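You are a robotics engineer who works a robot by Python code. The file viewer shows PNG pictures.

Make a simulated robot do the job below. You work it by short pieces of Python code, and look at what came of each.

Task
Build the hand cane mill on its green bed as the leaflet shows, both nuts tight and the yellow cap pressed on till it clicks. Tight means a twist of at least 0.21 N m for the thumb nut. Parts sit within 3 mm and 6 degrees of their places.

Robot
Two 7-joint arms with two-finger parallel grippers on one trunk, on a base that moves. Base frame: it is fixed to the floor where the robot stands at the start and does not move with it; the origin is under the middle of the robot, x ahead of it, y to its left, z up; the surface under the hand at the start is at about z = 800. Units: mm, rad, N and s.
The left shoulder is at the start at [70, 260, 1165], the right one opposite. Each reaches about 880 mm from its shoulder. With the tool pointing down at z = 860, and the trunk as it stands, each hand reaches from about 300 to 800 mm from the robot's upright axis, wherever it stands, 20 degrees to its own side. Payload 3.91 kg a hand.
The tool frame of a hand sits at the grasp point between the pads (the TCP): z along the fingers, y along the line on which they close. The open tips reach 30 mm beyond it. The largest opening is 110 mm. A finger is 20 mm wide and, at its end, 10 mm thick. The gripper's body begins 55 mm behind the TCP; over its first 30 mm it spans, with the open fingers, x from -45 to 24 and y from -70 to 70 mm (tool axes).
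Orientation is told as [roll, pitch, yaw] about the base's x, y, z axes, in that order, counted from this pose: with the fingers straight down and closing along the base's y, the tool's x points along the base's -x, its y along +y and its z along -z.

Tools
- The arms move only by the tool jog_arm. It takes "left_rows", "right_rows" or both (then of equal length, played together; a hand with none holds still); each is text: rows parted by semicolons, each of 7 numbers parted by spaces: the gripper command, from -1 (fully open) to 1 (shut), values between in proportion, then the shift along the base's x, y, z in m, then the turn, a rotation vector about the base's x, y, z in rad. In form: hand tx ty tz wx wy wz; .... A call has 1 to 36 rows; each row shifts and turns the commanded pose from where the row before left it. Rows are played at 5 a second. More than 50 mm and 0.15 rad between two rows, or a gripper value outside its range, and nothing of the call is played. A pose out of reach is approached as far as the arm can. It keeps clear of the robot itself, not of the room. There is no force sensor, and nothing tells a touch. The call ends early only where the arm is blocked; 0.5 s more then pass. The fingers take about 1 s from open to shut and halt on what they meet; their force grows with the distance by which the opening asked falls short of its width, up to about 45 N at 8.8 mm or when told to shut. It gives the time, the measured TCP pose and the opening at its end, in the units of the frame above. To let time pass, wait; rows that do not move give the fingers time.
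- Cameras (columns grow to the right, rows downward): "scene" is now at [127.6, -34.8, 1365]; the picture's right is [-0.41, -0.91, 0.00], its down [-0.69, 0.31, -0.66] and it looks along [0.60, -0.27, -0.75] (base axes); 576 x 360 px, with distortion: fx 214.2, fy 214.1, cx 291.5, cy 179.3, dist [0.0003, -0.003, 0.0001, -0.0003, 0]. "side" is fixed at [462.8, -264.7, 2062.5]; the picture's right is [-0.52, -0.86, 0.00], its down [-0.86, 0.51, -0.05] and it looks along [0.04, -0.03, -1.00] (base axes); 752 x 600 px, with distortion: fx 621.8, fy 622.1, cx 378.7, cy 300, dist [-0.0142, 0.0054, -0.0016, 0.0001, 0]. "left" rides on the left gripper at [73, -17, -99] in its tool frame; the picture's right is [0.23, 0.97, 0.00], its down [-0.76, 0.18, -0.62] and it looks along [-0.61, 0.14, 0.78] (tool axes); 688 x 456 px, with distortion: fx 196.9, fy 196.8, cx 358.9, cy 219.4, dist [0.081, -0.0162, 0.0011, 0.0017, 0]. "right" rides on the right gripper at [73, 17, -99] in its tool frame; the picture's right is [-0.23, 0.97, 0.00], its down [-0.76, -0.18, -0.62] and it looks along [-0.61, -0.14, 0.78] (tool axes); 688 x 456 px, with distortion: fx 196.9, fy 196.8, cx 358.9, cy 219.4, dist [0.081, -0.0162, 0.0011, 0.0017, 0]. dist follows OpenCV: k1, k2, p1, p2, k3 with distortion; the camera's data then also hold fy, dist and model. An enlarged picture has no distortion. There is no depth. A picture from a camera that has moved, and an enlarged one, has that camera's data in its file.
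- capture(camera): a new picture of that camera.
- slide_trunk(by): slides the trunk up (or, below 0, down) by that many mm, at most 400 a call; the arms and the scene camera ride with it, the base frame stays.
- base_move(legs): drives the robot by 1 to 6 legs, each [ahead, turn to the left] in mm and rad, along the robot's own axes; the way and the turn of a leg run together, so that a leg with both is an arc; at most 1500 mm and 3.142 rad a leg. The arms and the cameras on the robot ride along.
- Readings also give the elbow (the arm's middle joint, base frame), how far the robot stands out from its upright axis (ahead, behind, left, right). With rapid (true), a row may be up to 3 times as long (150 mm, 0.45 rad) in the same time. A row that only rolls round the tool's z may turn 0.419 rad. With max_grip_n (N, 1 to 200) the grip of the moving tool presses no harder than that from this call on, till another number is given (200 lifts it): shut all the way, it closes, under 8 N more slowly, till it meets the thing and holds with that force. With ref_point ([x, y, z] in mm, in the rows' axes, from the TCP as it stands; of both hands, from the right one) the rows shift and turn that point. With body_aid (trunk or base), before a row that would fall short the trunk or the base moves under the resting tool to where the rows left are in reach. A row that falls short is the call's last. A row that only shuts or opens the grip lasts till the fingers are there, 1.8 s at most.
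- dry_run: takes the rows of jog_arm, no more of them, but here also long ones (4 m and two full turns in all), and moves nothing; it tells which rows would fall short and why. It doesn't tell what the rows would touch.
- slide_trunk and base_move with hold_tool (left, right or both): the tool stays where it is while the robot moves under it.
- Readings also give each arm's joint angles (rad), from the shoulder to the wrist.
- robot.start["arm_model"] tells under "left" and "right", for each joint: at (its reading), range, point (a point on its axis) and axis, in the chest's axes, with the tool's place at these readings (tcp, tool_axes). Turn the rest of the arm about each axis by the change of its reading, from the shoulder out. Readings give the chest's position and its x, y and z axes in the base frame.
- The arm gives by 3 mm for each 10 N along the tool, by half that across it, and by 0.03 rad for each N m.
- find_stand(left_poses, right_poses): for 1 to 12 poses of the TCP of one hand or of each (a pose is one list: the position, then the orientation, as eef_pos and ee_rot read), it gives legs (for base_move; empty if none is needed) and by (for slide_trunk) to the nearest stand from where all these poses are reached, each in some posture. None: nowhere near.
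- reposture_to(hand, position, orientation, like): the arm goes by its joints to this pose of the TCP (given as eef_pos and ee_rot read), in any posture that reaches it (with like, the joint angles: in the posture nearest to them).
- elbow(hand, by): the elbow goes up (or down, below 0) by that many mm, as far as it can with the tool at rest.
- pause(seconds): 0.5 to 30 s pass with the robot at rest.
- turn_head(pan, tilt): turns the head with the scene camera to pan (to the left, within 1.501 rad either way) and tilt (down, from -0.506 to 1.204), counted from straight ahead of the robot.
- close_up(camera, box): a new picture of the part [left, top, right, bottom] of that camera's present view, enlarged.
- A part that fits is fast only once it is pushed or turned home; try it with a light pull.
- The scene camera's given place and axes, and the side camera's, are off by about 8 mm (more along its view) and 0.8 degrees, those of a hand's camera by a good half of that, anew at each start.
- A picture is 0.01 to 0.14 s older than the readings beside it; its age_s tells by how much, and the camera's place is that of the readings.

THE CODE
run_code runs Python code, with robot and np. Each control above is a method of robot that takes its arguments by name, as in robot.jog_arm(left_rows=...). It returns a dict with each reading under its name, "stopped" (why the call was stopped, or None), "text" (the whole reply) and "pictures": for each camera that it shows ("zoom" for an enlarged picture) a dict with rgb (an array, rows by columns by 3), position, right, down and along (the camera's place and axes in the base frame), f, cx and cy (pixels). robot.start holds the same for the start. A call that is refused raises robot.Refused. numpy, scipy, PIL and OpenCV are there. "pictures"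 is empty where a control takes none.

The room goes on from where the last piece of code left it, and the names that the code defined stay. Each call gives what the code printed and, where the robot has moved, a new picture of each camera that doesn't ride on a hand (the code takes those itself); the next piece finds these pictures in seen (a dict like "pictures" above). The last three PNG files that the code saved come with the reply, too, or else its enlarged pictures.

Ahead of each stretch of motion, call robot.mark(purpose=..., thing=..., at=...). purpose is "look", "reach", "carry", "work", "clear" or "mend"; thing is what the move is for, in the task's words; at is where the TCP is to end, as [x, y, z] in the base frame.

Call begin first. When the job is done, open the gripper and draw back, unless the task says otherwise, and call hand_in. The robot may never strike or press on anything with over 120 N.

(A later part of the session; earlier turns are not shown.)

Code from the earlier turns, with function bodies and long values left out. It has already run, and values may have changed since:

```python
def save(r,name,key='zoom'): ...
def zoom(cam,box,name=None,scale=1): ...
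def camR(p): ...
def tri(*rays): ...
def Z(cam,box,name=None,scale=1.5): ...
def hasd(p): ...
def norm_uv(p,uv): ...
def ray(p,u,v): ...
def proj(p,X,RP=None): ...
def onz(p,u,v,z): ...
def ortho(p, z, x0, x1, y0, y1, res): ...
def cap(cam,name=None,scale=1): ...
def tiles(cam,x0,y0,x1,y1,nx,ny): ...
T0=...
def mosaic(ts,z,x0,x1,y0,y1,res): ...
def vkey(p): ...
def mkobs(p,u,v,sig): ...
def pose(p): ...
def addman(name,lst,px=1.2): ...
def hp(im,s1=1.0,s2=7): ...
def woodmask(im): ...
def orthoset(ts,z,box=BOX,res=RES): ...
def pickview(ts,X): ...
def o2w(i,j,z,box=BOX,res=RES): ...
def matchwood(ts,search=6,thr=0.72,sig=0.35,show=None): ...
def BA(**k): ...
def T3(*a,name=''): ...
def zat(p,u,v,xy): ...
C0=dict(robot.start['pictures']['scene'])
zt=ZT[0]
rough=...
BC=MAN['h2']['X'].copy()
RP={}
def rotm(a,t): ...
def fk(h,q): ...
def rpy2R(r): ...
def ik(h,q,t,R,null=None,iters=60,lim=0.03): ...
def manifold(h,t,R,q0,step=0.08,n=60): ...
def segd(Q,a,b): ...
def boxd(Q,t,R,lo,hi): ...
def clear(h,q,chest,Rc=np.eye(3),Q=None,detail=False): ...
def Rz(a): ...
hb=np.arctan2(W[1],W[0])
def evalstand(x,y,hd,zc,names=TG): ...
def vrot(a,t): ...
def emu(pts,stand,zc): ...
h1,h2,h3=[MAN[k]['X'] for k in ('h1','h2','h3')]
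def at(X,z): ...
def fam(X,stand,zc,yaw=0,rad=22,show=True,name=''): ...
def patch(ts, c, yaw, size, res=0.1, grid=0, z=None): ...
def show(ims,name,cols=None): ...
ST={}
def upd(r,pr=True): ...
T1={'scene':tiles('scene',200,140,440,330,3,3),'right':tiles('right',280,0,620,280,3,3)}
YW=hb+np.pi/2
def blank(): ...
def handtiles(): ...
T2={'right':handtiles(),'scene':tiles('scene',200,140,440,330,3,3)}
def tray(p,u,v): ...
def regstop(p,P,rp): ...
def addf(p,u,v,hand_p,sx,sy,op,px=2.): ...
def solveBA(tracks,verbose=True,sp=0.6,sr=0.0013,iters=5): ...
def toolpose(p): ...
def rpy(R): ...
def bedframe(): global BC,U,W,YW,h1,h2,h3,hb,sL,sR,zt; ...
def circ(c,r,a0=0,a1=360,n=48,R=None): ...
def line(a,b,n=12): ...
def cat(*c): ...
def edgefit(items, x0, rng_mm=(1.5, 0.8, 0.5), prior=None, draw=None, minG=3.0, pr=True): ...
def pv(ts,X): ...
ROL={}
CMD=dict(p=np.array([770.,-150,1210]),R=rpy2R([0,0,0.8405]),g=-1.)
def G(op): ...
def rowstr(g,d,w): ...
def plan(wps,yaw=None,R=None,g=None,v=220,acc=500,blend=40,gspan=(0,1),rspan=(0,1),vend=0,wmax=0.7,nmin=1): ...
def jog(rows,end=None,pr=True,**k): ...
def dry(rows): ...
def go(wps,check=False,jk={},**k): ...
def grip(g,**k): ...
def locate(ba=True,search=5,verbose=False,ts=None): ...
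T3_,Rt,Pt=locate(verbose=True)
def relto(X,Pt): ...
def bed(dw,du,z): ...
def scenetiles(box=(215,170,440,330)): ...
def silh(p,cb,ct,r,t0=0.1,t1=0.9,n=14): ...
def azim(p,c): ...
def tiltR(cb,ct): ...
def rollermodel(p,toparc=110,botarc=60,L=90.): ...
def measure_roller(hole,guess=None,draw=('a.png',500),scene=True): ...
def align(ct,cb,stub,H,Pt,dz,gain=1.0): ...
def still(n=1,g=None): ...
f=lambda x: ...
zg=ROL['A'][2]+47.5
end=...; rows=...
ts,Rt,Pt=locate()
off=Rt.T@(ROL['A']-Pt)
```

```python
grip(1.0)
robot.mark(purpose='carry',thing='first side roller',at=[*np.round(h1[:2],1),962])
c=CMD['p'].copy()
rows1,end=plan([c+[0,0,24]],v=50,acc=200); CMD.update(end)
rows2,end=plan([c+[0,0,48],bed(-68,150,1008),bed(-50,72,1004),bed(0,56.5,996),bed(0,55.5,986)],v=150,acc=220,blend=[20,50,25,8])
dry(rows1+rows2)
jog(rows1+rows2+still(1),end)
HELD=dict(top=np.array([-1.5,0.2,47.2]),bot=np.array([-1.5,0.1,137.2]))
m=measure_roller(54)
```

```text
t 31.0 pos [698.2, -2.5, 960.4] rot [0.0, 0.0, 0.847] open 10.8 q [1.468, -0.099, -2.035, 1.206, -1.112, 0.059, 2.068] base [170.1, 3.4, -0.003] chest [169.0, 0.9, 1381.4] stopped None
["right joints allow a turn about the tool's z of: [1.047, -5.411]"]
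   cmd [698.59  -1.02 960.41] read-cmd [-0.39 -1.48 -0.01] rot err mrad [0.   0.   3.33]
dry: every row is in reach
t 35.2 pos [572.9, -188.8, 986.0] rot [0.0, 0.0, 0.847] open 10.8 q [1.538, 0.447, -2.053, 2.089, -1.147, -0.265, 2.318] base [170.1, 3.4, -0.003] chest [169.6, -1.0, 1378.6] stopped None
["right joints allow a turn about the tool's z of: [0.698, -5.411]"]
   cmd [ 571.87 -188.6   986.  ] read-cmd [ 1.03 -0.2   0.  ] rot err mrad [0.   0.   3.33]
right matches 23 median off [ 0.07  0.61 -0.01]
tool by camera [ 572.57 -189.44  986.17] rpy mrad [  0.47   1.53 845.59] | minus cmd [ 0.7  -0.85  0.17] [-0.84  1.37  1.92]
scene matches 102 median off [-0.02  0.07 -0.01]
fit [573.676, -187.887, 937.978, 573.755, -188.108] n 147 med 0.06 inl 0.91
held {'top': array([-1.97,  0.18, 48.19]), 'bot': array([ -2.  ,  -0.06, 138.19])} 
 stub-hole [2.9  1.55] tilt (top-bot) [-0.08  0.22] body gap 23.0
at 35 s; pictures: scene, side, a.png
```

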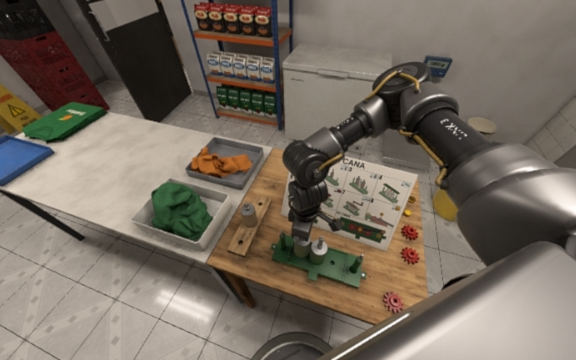

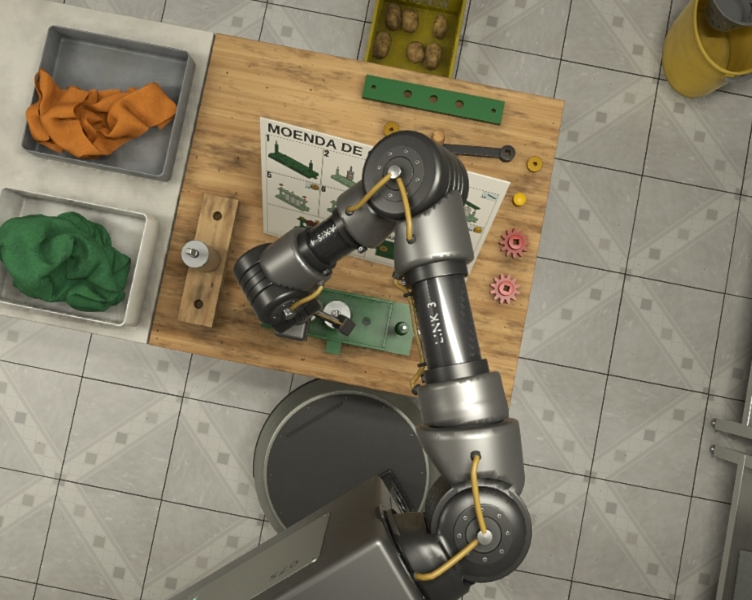

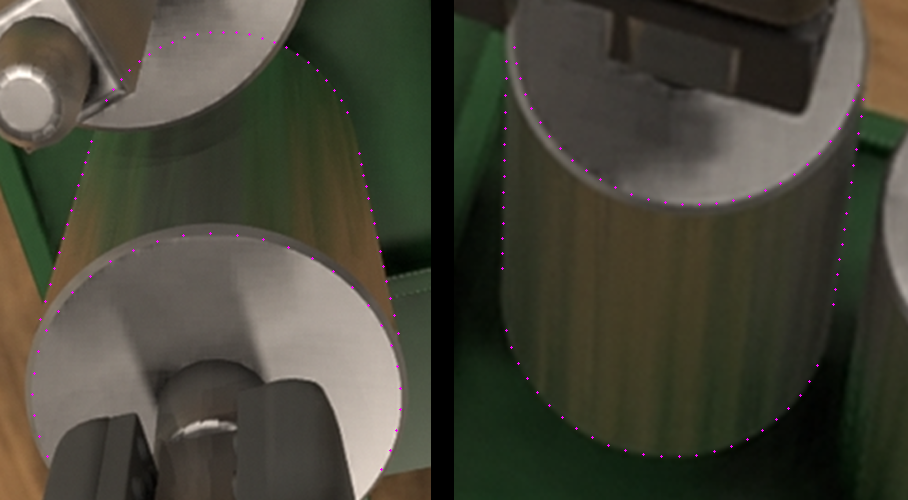

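```python
def abs_target(pt_tool,X,Pt,comp=0.3,z=None):
    t=np.array(X,float)-CMD['R']@pt_tool-comp*(Pt-CMD['p'])
    if z is not None: t[2]=z
    return t
def stubtool(): return HELD['bot']+(HELD['bot']-HELD['top'])*18/90
ct,cb,stub,H,Pt=m
t=abs_target(stubtool(),H,Pt,z=CMD['p'][2]-2); print(t-CMD['p'])
rows,end=plan([t,t+[0,0,-9]],v=12,acc=60,blend=1.5); jog(rows,end)
m=measure_roller(54)
```

```text
[-2.63 -2.27 -2.  ]
t 36.9 pos [569.3, -192.2, 973.7] rot [0.0, -0.002, 0.847] open 10.8 q [1.506, 0.456, -2.061, 2.08, -1.133, -0.298, 2.299] base [170.1, 3.4, -0.003] chest [169.7, -0.7, 1378.6] stopped None
["right joints allow a turn about the tool's z of: [0.698, -5.236]"]
   cmd [ 569.24 -190.87  975.  ] read-cmd [ 0.06 -1.33 -1.3 ] rot err mrad [ 1.5  -1.33  3.33]
right matches 23 median off [-0.11  0.99 -0.04]
tool by camera [ 569.1  -191.6   974.13] rpy mrad [ -0.62  -0.79 844.54] | minus cmd [-0.14 -0.73 -0.87] [ 0.18 -0.99  0.87]
scene matches 102 median off [ 0.1   0.02 -0.01]
fit [570.151, -190.158, 926.394, 570.44, -190.206] n 140 med 0.06 inl 0.88
held {'top': array([-1.74,  0.2 , 47.74]), 'bot': array([ -1.82,   0.01, 137.74])} 
 stub-hole [-0.37 -0.53] tilt (top-bot) [-0.29  0.05] body gap 11.4
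at 37 s; pictures: scene, side, a.png
```

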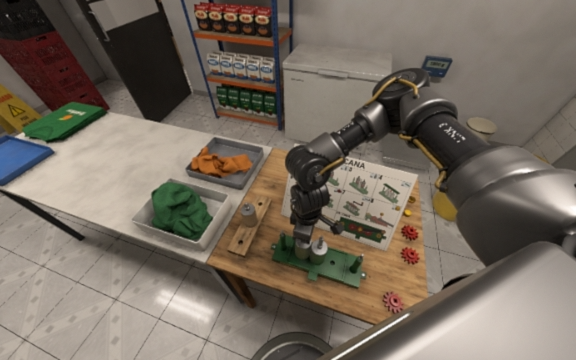

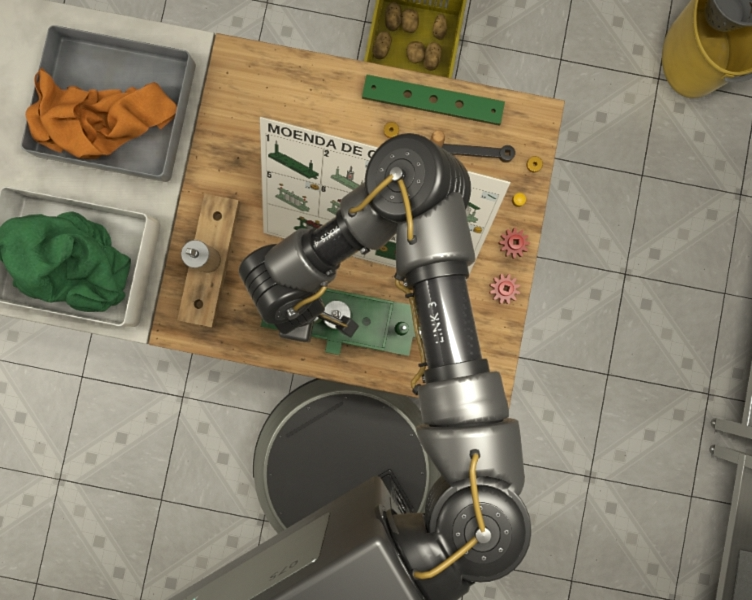

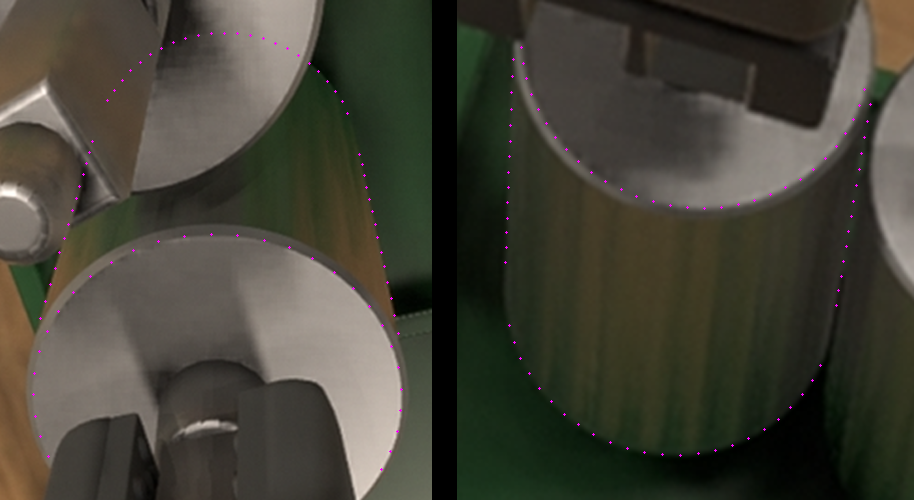

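```python
rows,end=plan([CMD['p']+[0.1,0.3,-13.5]],v=15,acc=60); jog(rows,end)
m=measure_roller(54)
```

```text
t 38.2 pos [569.7, -190.8, 961.3] rot [-0.001, 0.001, 0.846] open 10.8 q [1.48, 0.45, -2.066, 2.047, -1.122, -0.312, 2.272] base [170.1, 3.4, -0.003] chest [170.6, -0.6, 1379.2] stopped None
["right joints allow a turn about the tool's z of: [0.698, -5.236]"]
   cmd [ 569.34 -190.57  961.5 ] read-cmd [ 0.36 -0.23 -0.2 ] rot err mrad [-1.41 -0.08  2.33]
right matches 24 median off [ 0.89  0.3  -0.04]
tool by camera [ 569.84 -191.54  962.11] rpy mrad [ -0.39   1.76 844.63] | minus cmd [ 0.5  -0.97  0.61] [-1.58  0.88  0.95]
scene matches 102 median off [-0.07 -0.05 -0.02]
fit [570.757, -190.179, 914.573, 570.923, -190.322] n 124 med 0.07 inl 0.90
held {'top': array([-1.71,  0.24, 47.53]), 'bot': array([ -1.87,   0.06, 137.53])} 
 stub-hole [ 0.08 -0.7 ] tilt (top-bot) [-0.17  0.14] body gap -0.4
at 38 s; pictures: scene, side, a.png
```

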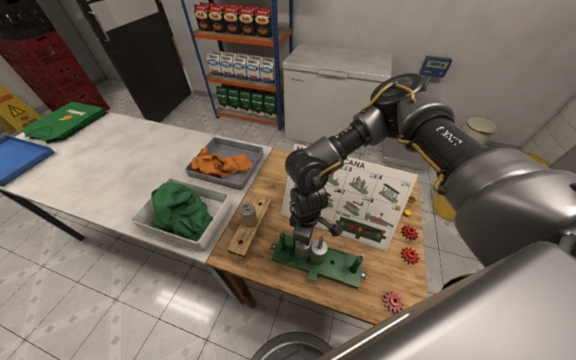

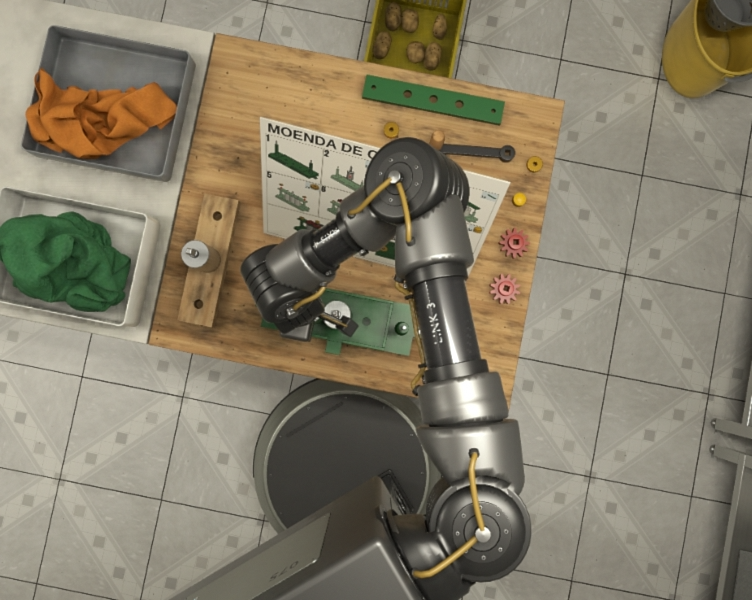

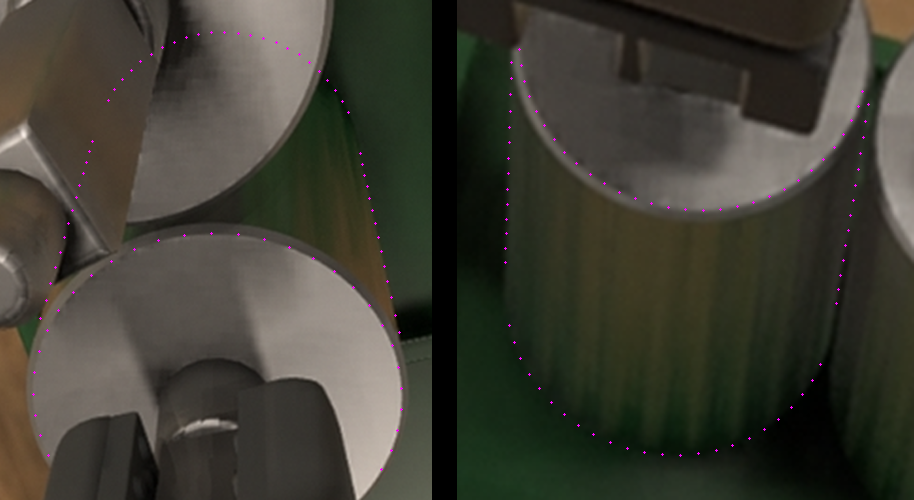

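```python
ROL['B']=edgefit([(pv(ts_,ROL['B']),f) for ts_ in (T0['side'],T1['right'],T2['right'],T3_)],ROL['B'])
p=Z('side',[150,215,275,315],None,1); xb=edgefit([(p,lambda x:circ([x[0],x[1],ROL['B'][2]],25))],ROL['B'][:2],rng_mm=(3,1,.6))
robot.mark(purpose='clear',thing='first side roller',at=[*np.round(h1[:2],1),1005])
grip(G(30),pr=False)
robot.mark(purpose='reach',thing='second side roller',at=[*np.round(ROL['B'][:2],1),960])
zg=ROL['B'][2]+47.5; tb=np.r_[xb,zg]
rows,end=plan([at(CMD['p'],1015),at(tb,1015),tb],v=170,acc=260,blend=[22,25],g=G(28),gspan=(.3,.7))
dry(rows); jog(rows+still(1,end['g']),end)
ts,Rt,Pt=locate(); off=Rt.T@(np.r_[xb,ROL['B'][2]]-Pt); print('roller in tool',off)
Z('right',[280,130,440,270],'a.png',1.5);
```

```text
fit [765.958, -60.743, 912.847] n 169 med 0.10 inl 0.86
fit [765.857, -60.816] n 48 med 0.02 inl 1.00
["right joints allow a turn about the tool's z of: [0.698, -5.236]"]
dry: every row is in reach
t 42.1 pos [764.8, -62.1, 960.3] rot [0.0, 0.001, 0.847] open 27.6 q [1.485, -0.047, -2.105, 0.997, -1.072, 0.204, 1.845] base [170.1, 3.4, -0.003] chest [170.4, 0.1, 1375.4] stopped None
["right joints allow a turn about the tool's z of: [1.571, -5.061]"]
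   cmd [765.86 -60.82 960.35] read-cmd [-1.06 -1.28 -0.05] rot err mrad [-0.75  0.66  3.33]
right matches 47 median off [ 1.21 -0.89 -0.04]
tool by camera [764.41 -62.13 959.52] rpy mrad [  0.24   1.77 846.  ] | minus cmd [-1.45 -1.31 -0.82] [-1.16  1.35  2.33]
roller in tool [-2.02 -0.22 46.67]
at 42 s; pictures: scene, side, a.png
```

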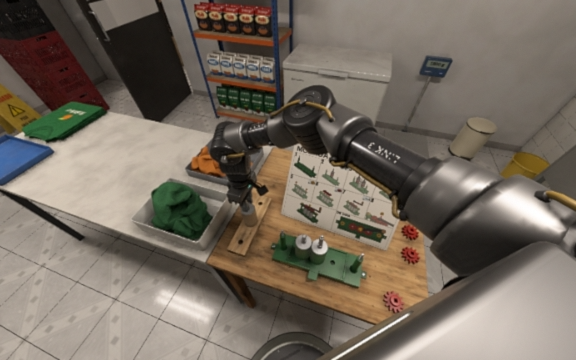

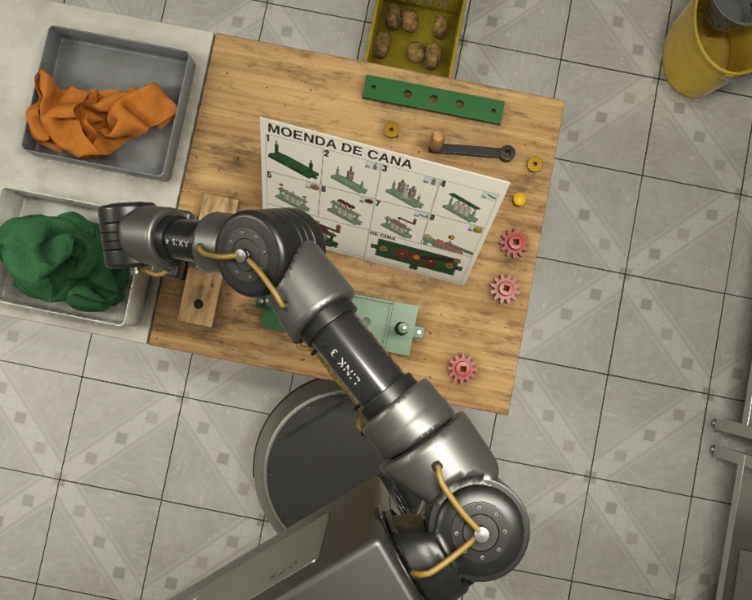

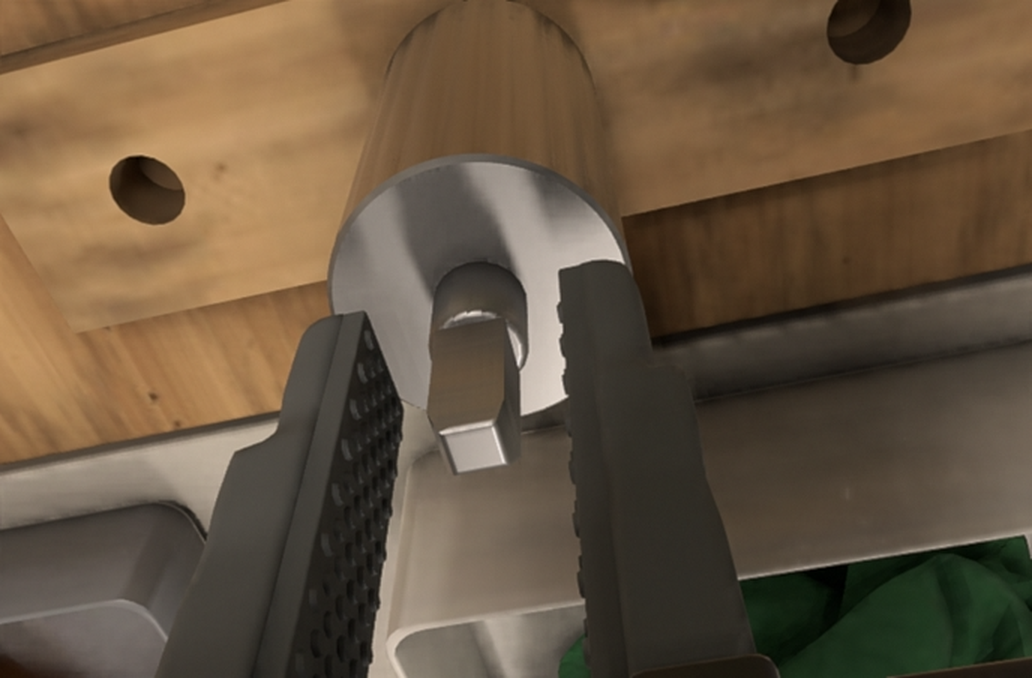

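```python
grip(1.0)
robot.mark(purpose='carry',thing='second side roller',at=[*np.round(h3[:2],1),962])
c=CMD['p'].copy()
rows1,end=plan([c+[0,0,24]],v=50,acc=200); CMD.update(end)
rows2,end=plan([c+[0,0,48],bed(77,150,1008),bed(77,-52,1004),bed(0,-59,995),bed(0,-58,985.5)],v=150,acc=220,blend=[20,50,50,10])
dry(rows1+rows2)
jog(rows1+rows2+still(1),end)
HELD=dict(top=np.array([-2,0.2,47.]),bot=np.array([-2,0.1,137.]))
m=measure_roller(-54)
```

```text
t 42.8 pos [765.3, -62.6, 960.1] rot [0.002, 0.001, 0.847] open 11.0 q [1.485, -0.049, -2.107, 0.993, -1.072, 0.208, 1.841] base [170.1, 3.4, -0.003] chest [171.3, 0.4, 1376.5] stopped None
["right joints allow a turn about the tool's z of: [1.571, -5.061]"]
   cmd [765.86 -60.82 960.35] read-cmd [-0.56 -1.78 -0.25] rot err mrad [0.58 2.16 3.33]
dry: every row is in reach
t 47.7 pos [492.8, -275.6, 983.7] rot [0.003, 0.002, 0.845] open 11.0 q [1.527, 0.696, -2.169, 2.37, -1.129, -0.457, 2.304] base [170.1, 3.4, -0.003] chest [170.8, -0.8, 1377.7] stopped None
["right joints allow a turn about the tool's z of: [0.698, -5.236]"]
   cmd [ 496.41 -273.29  985.5 ] read-cmd [-3.61 -2.31 -1.8 ] rot err mrad [0.5  3.57 1.32]
right matches 25 median off [-0.34 -0.98 -0.01]
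tool by camera [ 493.22 -275.33  984.6 ] rpy mrad [  0.11   2.24 844.53] | minus cmd [-3.18 -2.04 -0.9 ] [-1.6   1.57  0.85]
scene matches 100 median off [-0.02  0.07 -0.02]
fit [494.539, -273.685, 938.039, 494.639, -273.836] n 142 med 0.04 inl 0.93
held {'top': array([-2.2 ,  0.1 , 46.56]), 'bot': array([ -2.36,  -0.08, 136.56])} 
 stub-hole [-4.39 -3.55] tilt (top-bot) [-0.1   0.15] body gap 23.1
at 48 s; pictures: scene, side, a.png
```

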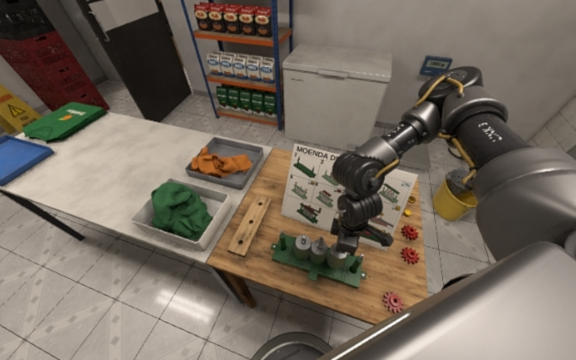

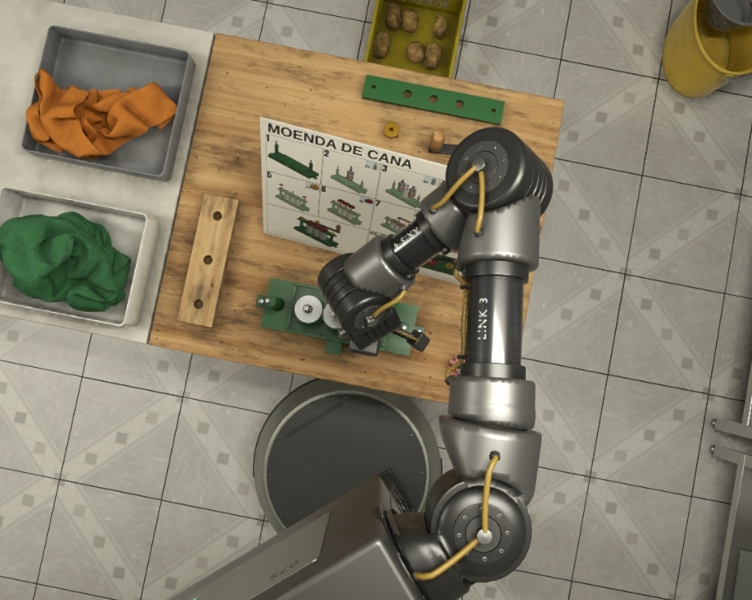

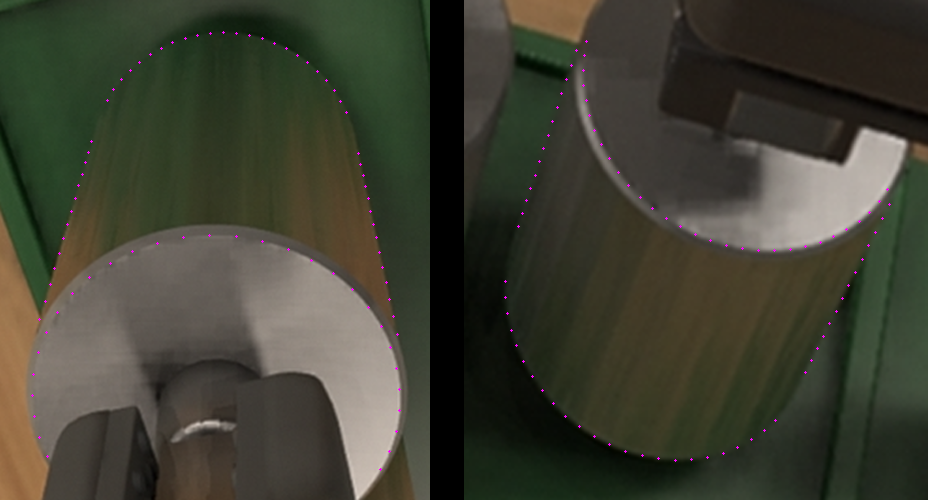

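```python
ct,cb,stub,H,Pt=m
t=abs_target(stubtool(),H,Pt,comp=0.25,z=CMD['p'][2]-3); print(t-CMD['p'])
rows,end=plan([t],v=8,acc=60,nmin=3); jog(rows+still(1),end)
m=measure_roller(-54)
```

```text
[ 1.76  1.78 -3.  ]
t 48.8 pos [498.2, -273.2, 981.0] rot [0.003, 0.003, 0.846] open 11.0 q [1.522, 0.691, -2.164, 2.349, -1.124, -0.45, 2.29] base [170.1, 3.4, -0.003] chest [170.9, -1.0, 1377.7] stopped None
["right joints allow a turn about the tool's z of: [0.698, -5.236]"]
   cmd [ 498.17 -271.51  982.5 ] read-cmd [ 0.03 -1.69 -1.5 ] rot err mrad [-0.25  4.24  2.32]
right matches 24 median off [ 0.35 -1.31 -0.05]
tool by camera [ 498.4  -273.13  981.38] rpy mrad [  1.69   2.46 845.52] | minus cmd [ 0.23 -1.62 -1.12] [-0.72  2.9   1.84]
scene matches 102 median off [ 0.09 -0.06 -0.02]
fit [499.58, -271.42, 934.601, 499.669, -271.482] n 142 med 0.06 inl 0.99
held {'top': array([-2.18,  0.18, 46.78]), 'bot': array([ -2.41,  -0.08, 136.78])} 
 stub-hole [ 0.61 -1.15] tilt (top-bot) [-0.09  0.06] body gap 19.7
at 49 s; pictures: scene, side, a.png
```

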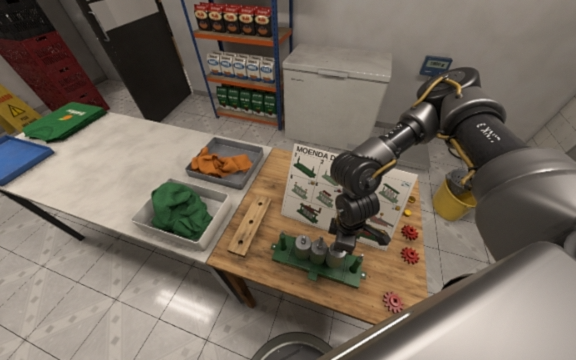

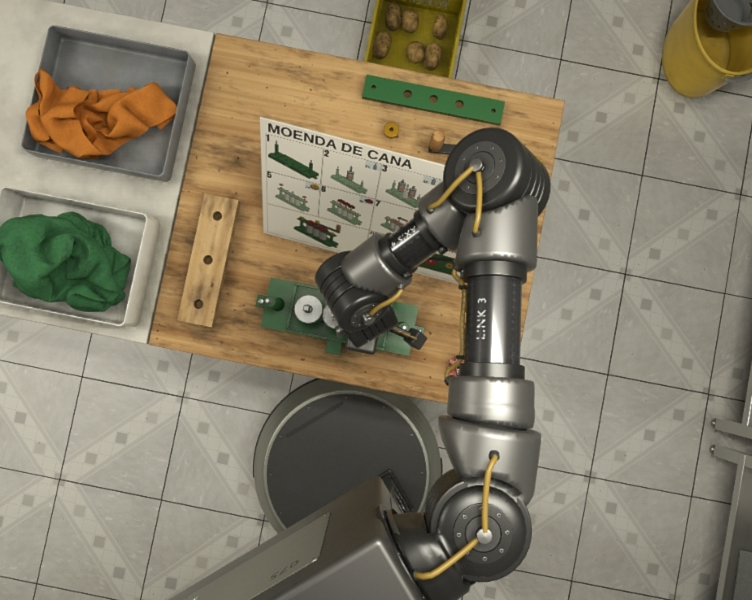

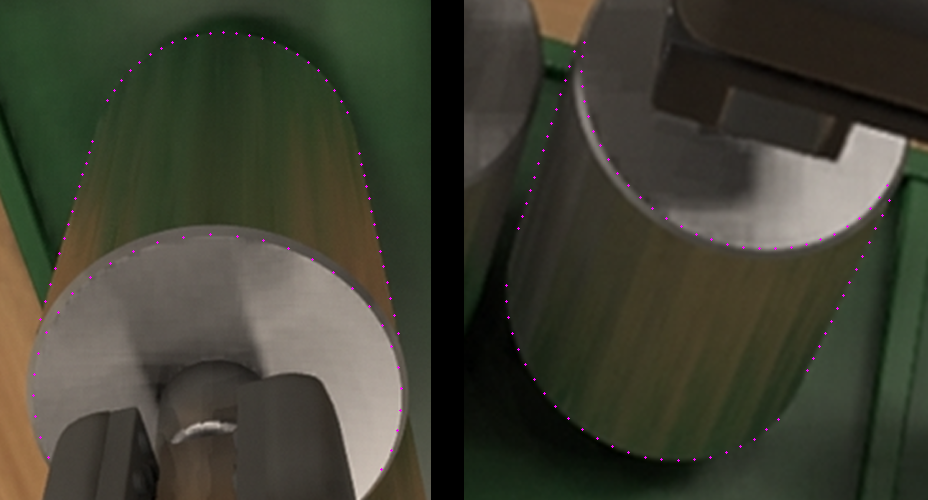

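```python
t=CMD['p']+[-0.45,0.8,-1.5]
rows,end=plan([t,t+[0,0,-9]],v=12,acc=60,blend=1.); jog(rows,end)
m=measure_roller(-54)
if m[1][2]-BC[2]<11.5:
    rows,end=plan([at(CMD['p'],CMD['p'][2]-(m[1][2]-BC[2])-1.8)],v=15,acc=60); jog(rows,end)
    m=measure_roller(-54)
```

```text
t 50.8 pos [496.3, -271.0, 970.1] rot [-0.002, 0.003, 0.844] open 11.0 q [1.492, 0.681, -2.166, 2.327, -1.115, -0.475, 2.281] base [170.1, 3.4, -0.003] chest [170.9, -1.1, 1377.7] stopped None
["right joints allow a turn about the tool's z of: [0.698, -5.236]"]
   cmd [ 497.72 -270.71  972.  ] read-cmd [-1.42 -0.29 -1.9 ] rot err mrad [-3.57  0.5   0.33]
right matches 23 median off [ 0.94 -0.34 -0.05]
tool by camera [ 497.3  -270.95  971.04] rpy mrad [ -2.67   2.99 845.26] | minus cmd [-0.42 -0.23 -0.96] [-4.01 -0.01  1.59]
scene matches 103 median off [ 0.04 -0.03 -0.03]
fit [498.622, -269.408, 924.482, 498.93, -269.759] n 144 med 0.04 inl 0.95
held {'top': array([-2.17,  0.15, 46.56]), 'bot': array([ -2.38,  -0.07, 136.56])} 
 stub-hole [-0.09  0.52] tilt (top-bot) [-0.31  0.35] body gap 9.7
t 52.2 pos [497.7, -272.1, 961.3] rot [-0.001, 0.003, 0.844] open 11.0 q [1.464, 0.684, -2.166, 2.297, -1.101, -0.485, 2.244] base [170.0, 3.4, -0.003] chest [168.9, -0.6, 1378.5] stopped None
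["right joints allow a turn about the tool's z of: [0.698, -5.236]"]
   cmd [ 497.72 -270.71  960.53] read-cmd [-0.02 -1.39  0.77] rot err mrad [-2.91  1.25  0.33]
right matches 22 median off [ 1.07  0.08 -0.06]
tool by camera [ 497.05 -271.71  961.38] rpy mrad [ -0.67   3.82 844.17] | minus cmd [-0.67 -1.    0.85] [-3.3   2.04  0.49]
scene matches 101 median off [-0.08  0.01 -0.04]
fit [498.33, -270.132, 914.862, 498.477, -270.473] n 151 med 0.05 inl 0.92
held {'top': array([-2.21,  0.12, 46.52]), 'bot': array([ -2.4 ,  -0.15, 136.52])} 
 stub-hole [-0.6  -0.17] tilt (top-bot) [-0.15  0.34] body gap -0.0
at 52 s; pictures: scene, side, a.png
```

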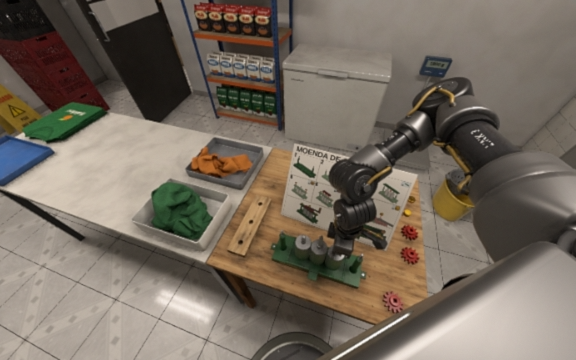

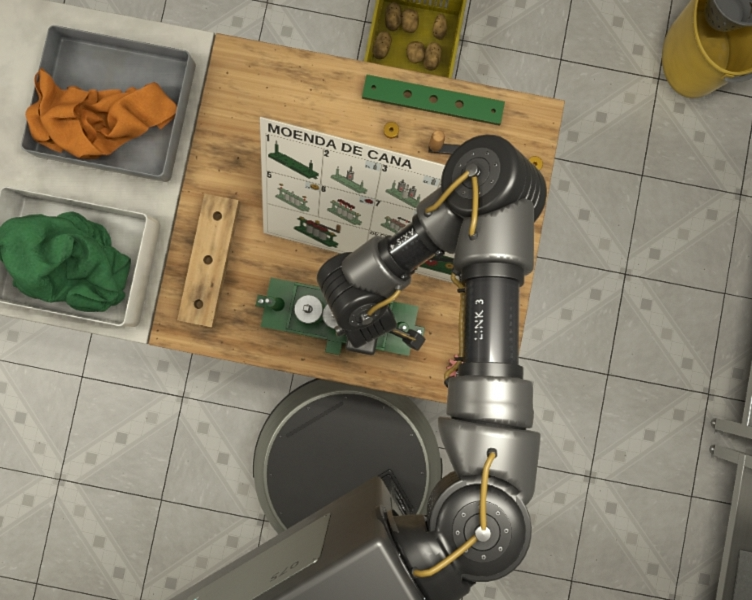

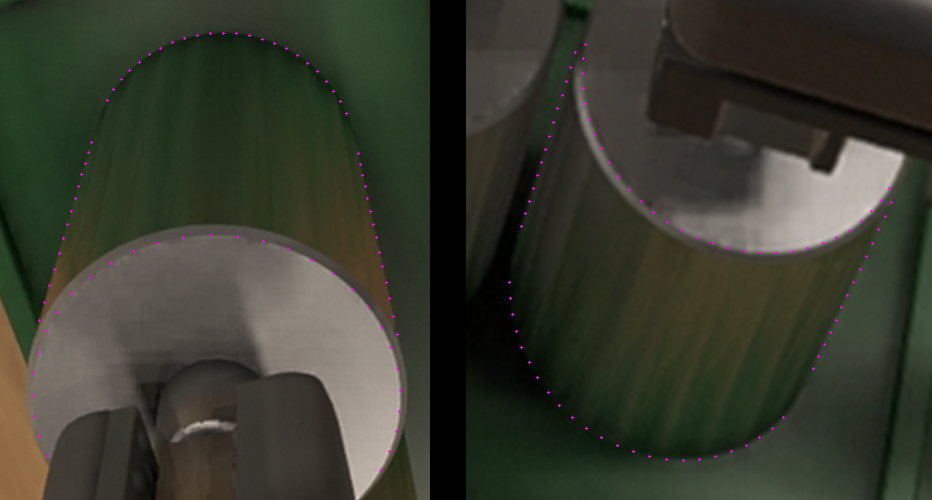

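```python
S0=dict(robot.start['pictures']['side']);S0['cam']='side'
for k,(u,v,z) in rough.items(): RP[k]=onz(S0,u,v,z-3.5)
lTL=T3((S0,260.5,117),(C0,274.5,63.5)); lTR=T3((S0,510,182),(C0,405.5,86)); lBL2=onz(S0,264,232.5,zt); lBR2=onz(S0,464.5,284.5,zt)
LEAF=np.array([(1-b)*((1-a)*lBL2+a*lBR2)+b*((1-a)*lTL+a*lTR) for a in np.linspace(0,1,45) for b in np.linspace(0,1,25)])
sPl=Z('side',[355,55,510,140],None,1.5)
def platemodel(x,full=True):
    c=np.array([x[0],x[1],x[3]]); a=np.array([np.cos(x[2]),np.sin(x[2]),0]); b=np.array([-a[1],a[0],0])
    return cat(*[circ(c+a*d,x[4],n=24) for d in(-54,0,54)],*[circ(c+a*d,x[5],n=16) for d in(-125,125)],line(c-a*140+b*x[6],c+a*140+b*x[6],30),line(c-a*140-b*x[6],c+a*140-b*x[6],30),
               line(c+a*x[7]-b*20,c+a*x[7]+b*20),line(c-a*x[7]-b*20,c-a*x[7]+b*20))
e1=onz(S0,374,87.3,zt+10); e2=onz(S0,493.5,110.3,zt+10); pc=(e1+e2)/2; pa=np.arctan2(*(e1-e2)[[1,0]]); print(pc,np.degrees(pa),np.linalg.norm(e1-e2))
PL=edgefit([(sPl,platemodel)],[pc[0],pc[1],pa,zt+10,8.5,5,24,145],rng_mm=(2.5,1.5,.8,.5),prior=[9,9,9,.01,9,9,9,9],draw=('a.png',1200))
for ts in (T0['right'],T1['right']):
    p=pv(ts,pc); print(proj(p,pc),p['rgb'].shape)
show([patch(T0['side'],RP[k],hb,70,0.2) for k in ('nut1','nut2','cap','hub','gear1','gear2','gear3','knob')],'b.png',4)
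show([pv(T1['right'],RP['nut2'])['rgb'],pv(T0['right'],RP['nut2'])['rgb'],pv(T1['right'],RP['plate'])['rgb'],pv(T0['right'],RP['hub']+[40,40,0])['rgb']],'c.png',2)
```

```text
[ 864.94 -290.07 1067.87] [0.63 0.63]
 [ 568.39 -585.16 1063.64] [0.66 0.66]
[ 822.3  -621.64  810.75] 48.4055549749561 249.70794808099353
fit [822.607, -621.004, 0.842, 810.748, 8.815, 4.808, 24.002, 145.237] n 196 med 0.01 inl 1.00
[[478.13 343.87]] (452, 688, 3)
[[382.75 445.69]] (452, 688, 3)
at 52 s; pictures: a.png, b.png, c.png
```

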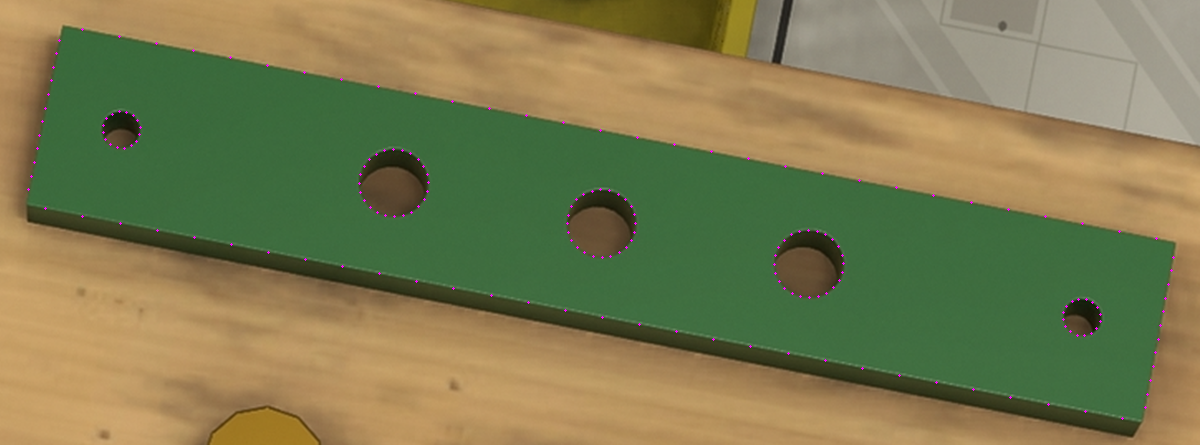

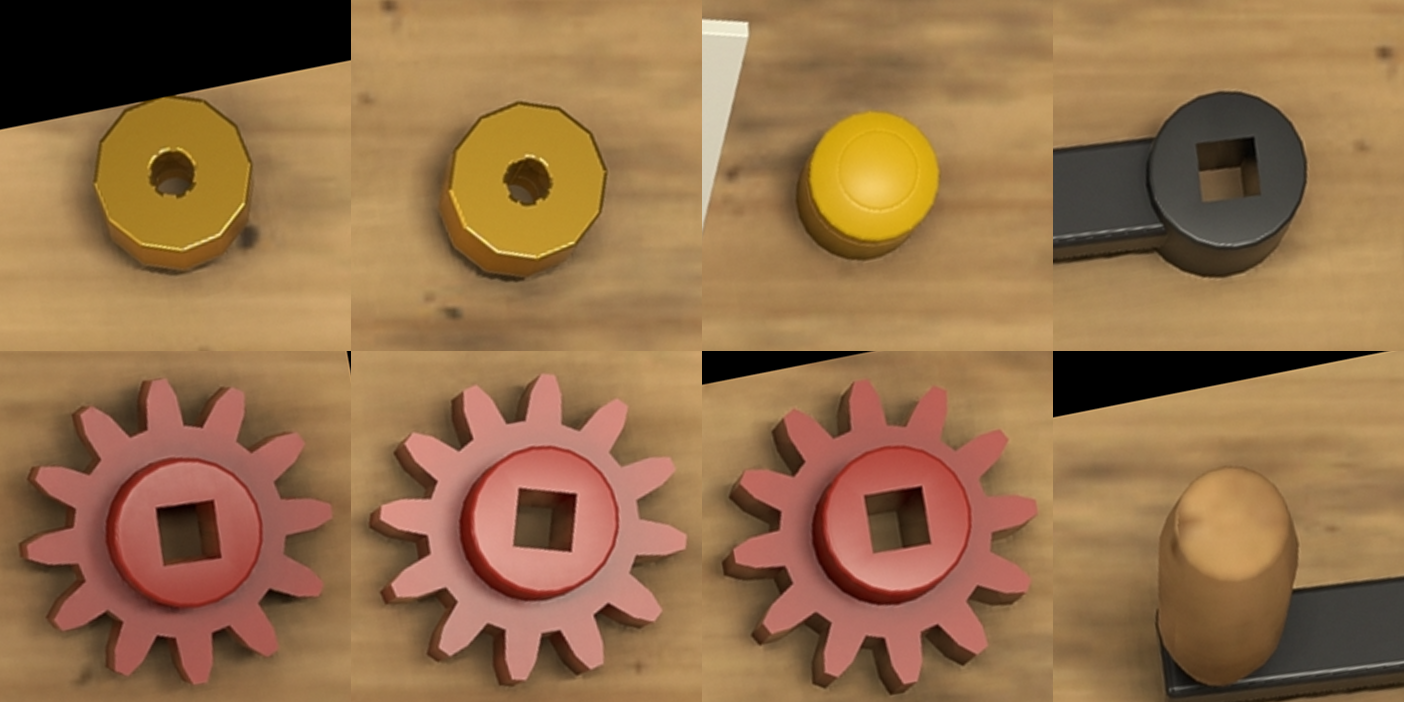

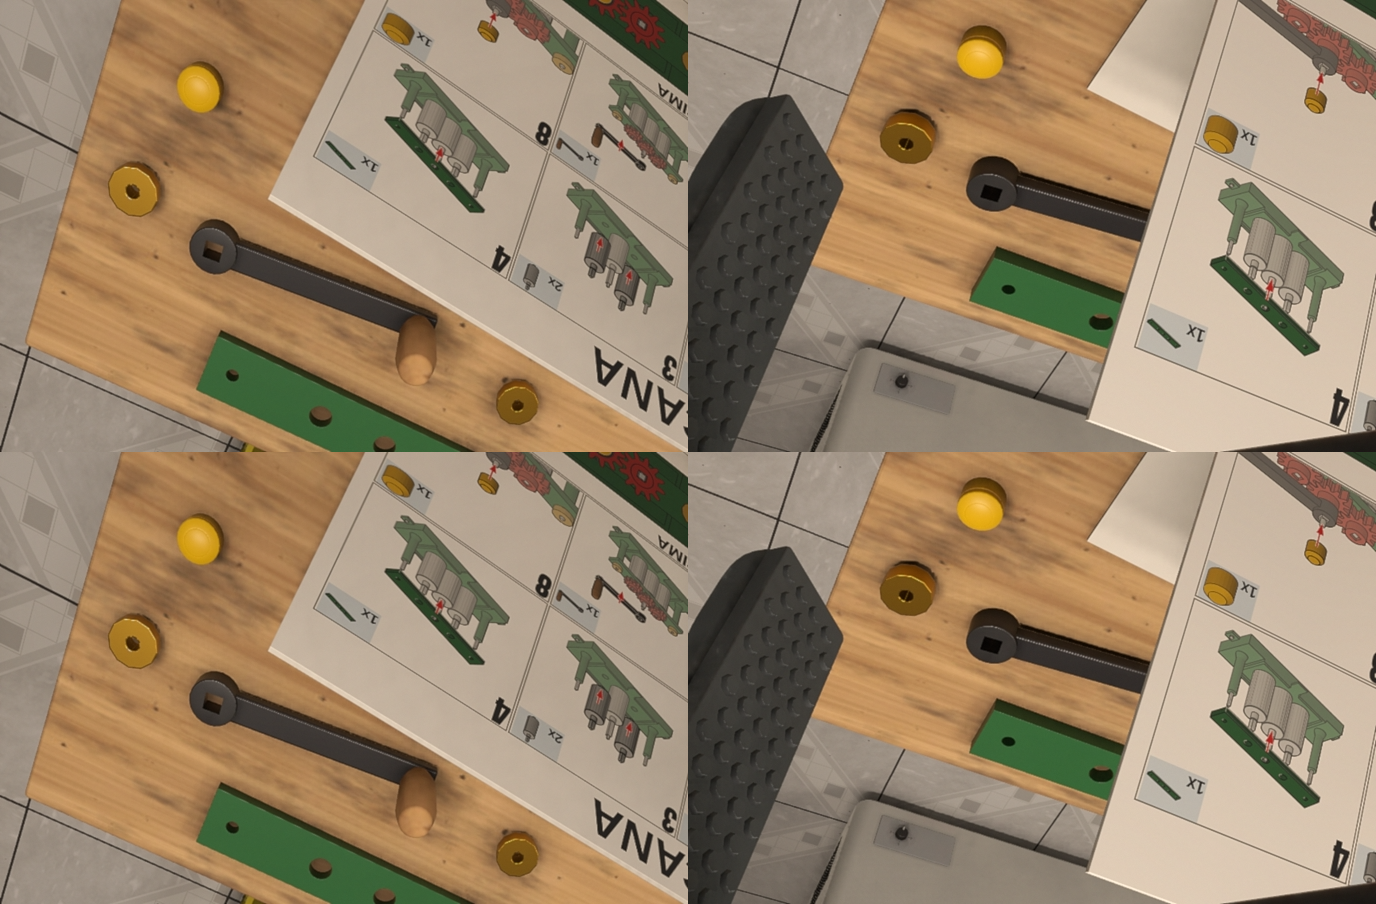

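```python
robot.mark(purpose='clear',thing='second side roller',at=[*np.round(h3[:2],1),1005])
grip(G(30),pr=False)
robot.mark(purpose='reach',thing='green top plate',at=[822.6,-621,833])
DRV=165
rows,end=plan([at(CMD['p'],1012),bed(150,-110,1130),[PL[0]-DRV,PL[1],1130]],R=rpy2R([0,0,PL[2]]),yaw=PL[2],v=220,acc=300,blend=[18,60],g=G(72),gspan=(.25,.9))
t=dry(rows); assert 'every row' in t
jog(rows,end)
b0=np.array(ST['robot x, y, heading']); pr0=np.array(ST['right_eef_pos'])
def drive(d,turn=0.):
    ch0=np.array(ST['chest position']); p0=np.array(ST['right_eef_pos']); R0=rpy2R(ST['right_ee_rot']); h0=ST['robot x, y, heading'][2]
    r=upd(robot.base_move(legs=[[d,turn]])); print('chest moved',np.array(r['chest position'])-ch0,'tcp moved',np.array(r['right_eef_pos'])-p0,'heading',r['robot x, y, heading'][2]-h0)
    dp=(np.array(r['chest position'])-ch0+np.array(r['right_eef_pos'])-p0)/2 if turn==0 else np.array(r['right_eef_pos'])-p0
    dp[2]=0; CMD['p']=CMD['p']+dp
    if turn: CMD['R']=Rz(r['robot x, y, heading'][2]-h0)@CMD['R']; CMD['yaw']+=r['robot x, y, heading'][2]-h0
    return r
drive(DRV)
ts,Rt,Pt=locate(); cap('right','a.png',1.5);
```

```text
["right joints allow a turn about the tool's z of: [0.698, -5.236]"]
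dry: every row is in reach
t 56.5 pos [657.3, -620.2, 1128.3] rot [0.003, 0.003, 0.842] open 71.7 q [1.967, 1.103, -2.224, 1.258, -1.344, 0.255, 0.857] base [170.1, 3.4, -0.003] chest [170.4, -1.0, 1380.3] stopped None
["right joints allow a turn about the tool's z of: [2.094, -3.84]"]
   cmd [ 657.61 -621.   1130.  ] read-cmd [-0.31  0.8  -1.7 ] rot err mrad [-0.24  4.24  0.06]
t 58.1 pos [815.9, -620.1, 1130.6] rot [-0.004, 0.002, 0.843] open 71.7 q [1.967, 1.105, -2.224, 1.265, -1.344, 0.251, 0.86] base [334.0, 1.3, 0.006] chest [330.1, 0.4, 1379.9] stopped None
chest moved [159.7   1.4  -0.4] tcp moved [158.6   0.1   2.3] heading 0.009000000000000001
right matches 31 median off [-0.29 -1.52 -0.06]
tool by camera [ 816.18 -620.23 1130.64] rpy mrad [ -3.89   1.17 842.01] | minus cmd [-0.58  0.02  0.64] [-3.47 -2.13  0.08]
at 58 s; pictures: scene, side, a.png
```

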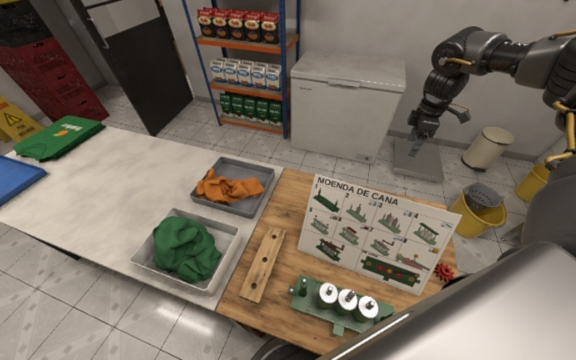

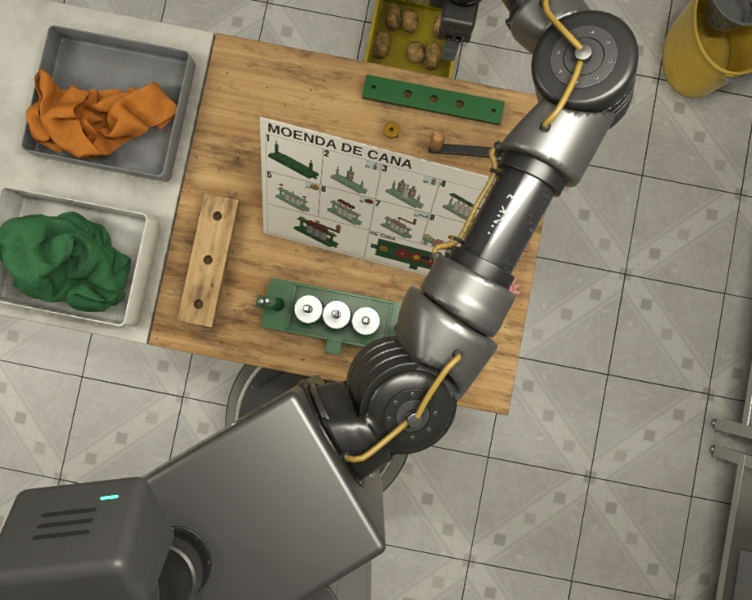

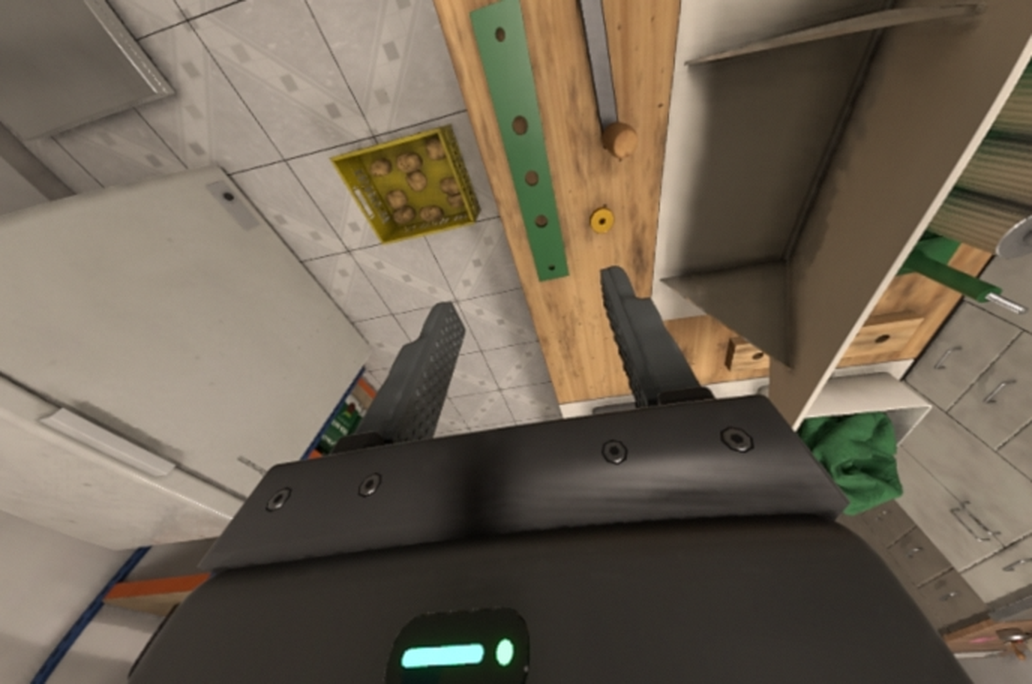

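```python
def chestpose(): return np.array(ST['chest position']),np.array(ST['chest axes']).T
def predict(wps,R=None,step=25,pr=True):
    ch,Rc=chestpose(); q=np.array(ST['right_joint angles']); p=CMD['p'].copy(); R=CMD['R'] if R is None else R; worst=1e9
    for w in wps:
        w=np.array(w,float); n=max(1,int(np.linalg.norm(w-p)/step)); lo=(1e9,'')
        for i in range(1,n+1):
            q,ok=ik('right',q,Rc.T@(p+(w-p)*i/n-ch),Rc.T@R); d=clear('right',q,ch,Rc,detail=True); k=min(d,key=d.get); lo=min(lo,(d[k],k))
        p=w; worst=min(worst,lo[0])
        if pr: print('  to',w,'q',q,ok,'least clearance %.0f %s'%lo)
    return worst
def nowclear():
    ch,Rc=chestpose(); d=clear('right',np.array(ST['right_joint angles']),ch,Rc,detail=True); print('clear',{k:int(v) for k,v in d.items()})
nowclear()
predict([at(PL,1000),at(PL,900),at(PL,833)])
ch,Rc=chestpose()
ms=manifold('right',Rc.T@(at(PL,833)-ch),Rc.T@CMD['R'],[1.0,0.9,-1.6,0.6,-0.9,0,0.5],step=0.25)
for q in ms: print(q,'elbow z %.0f'%(fk('right',q)[0][3][2]+ch[2]),'%.0f'%clear('right',q,ch,Rc))
TP=ts
PL2=edgefit([(sPl,platemodel),(Z('right',[300,0,400,200],None,1.5),platemodel)],PL,rng_mm=(1.5,.8,.5)); print(zt); blank()
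```

```text
clear {'upper': 302, 'fore': 317, 'j5': 310, 'j6': 269, 'flange': 207, 'body': 172, 'cam': 220, 'fing': 133}
  to [ 822.61 -621.   1000.  ] q [ 1.63  1.04 -2.23  1.14 -1.02  0.27  0.9 ] True least clearance 130 body
  to [ 822.61 -621.    900.  ] q [ 1.34  0.92 -2.21  0.92 -0.79  0.34  0.92] True least clearance 130 body
  to [ 822.61 -621.    833.  ] q [ 1.13  0.77 -2.22  0.62 -0.66  0.48  0.93] True least clearance 87 fore
[ 1.    0.67 -1.78  0.25 -0.96  0.39  0.49] elbow z 1205 69
[ 1.02  0.71 -1.82  0.37 -0.92  0.37  0.56] elbow z 1213 75
[ 1.05  0.75 -1.95  0.48 -0.84  0.4   0.7 ] elbow z 1223 81
[ 1.1   0.77 -2.1   0.57 -0.74  0.45  0.83] elbow z 1233 85
[ 1.14  0.77 -2.25  0.64 -0.63  0.48  0.96] elbow z 1242 88
[ 1.18  0.77 -2.41  0.69 -0.51  0.52  1.09] elbow z 1250 90
fit [822.186, -620.833, 0.842, 811.764, 8.81, 4.773, 24.01, 145.04] n 371 med 0.08 inl 0.81
800.6424746598403
at 58 s; pictures: z.png
```

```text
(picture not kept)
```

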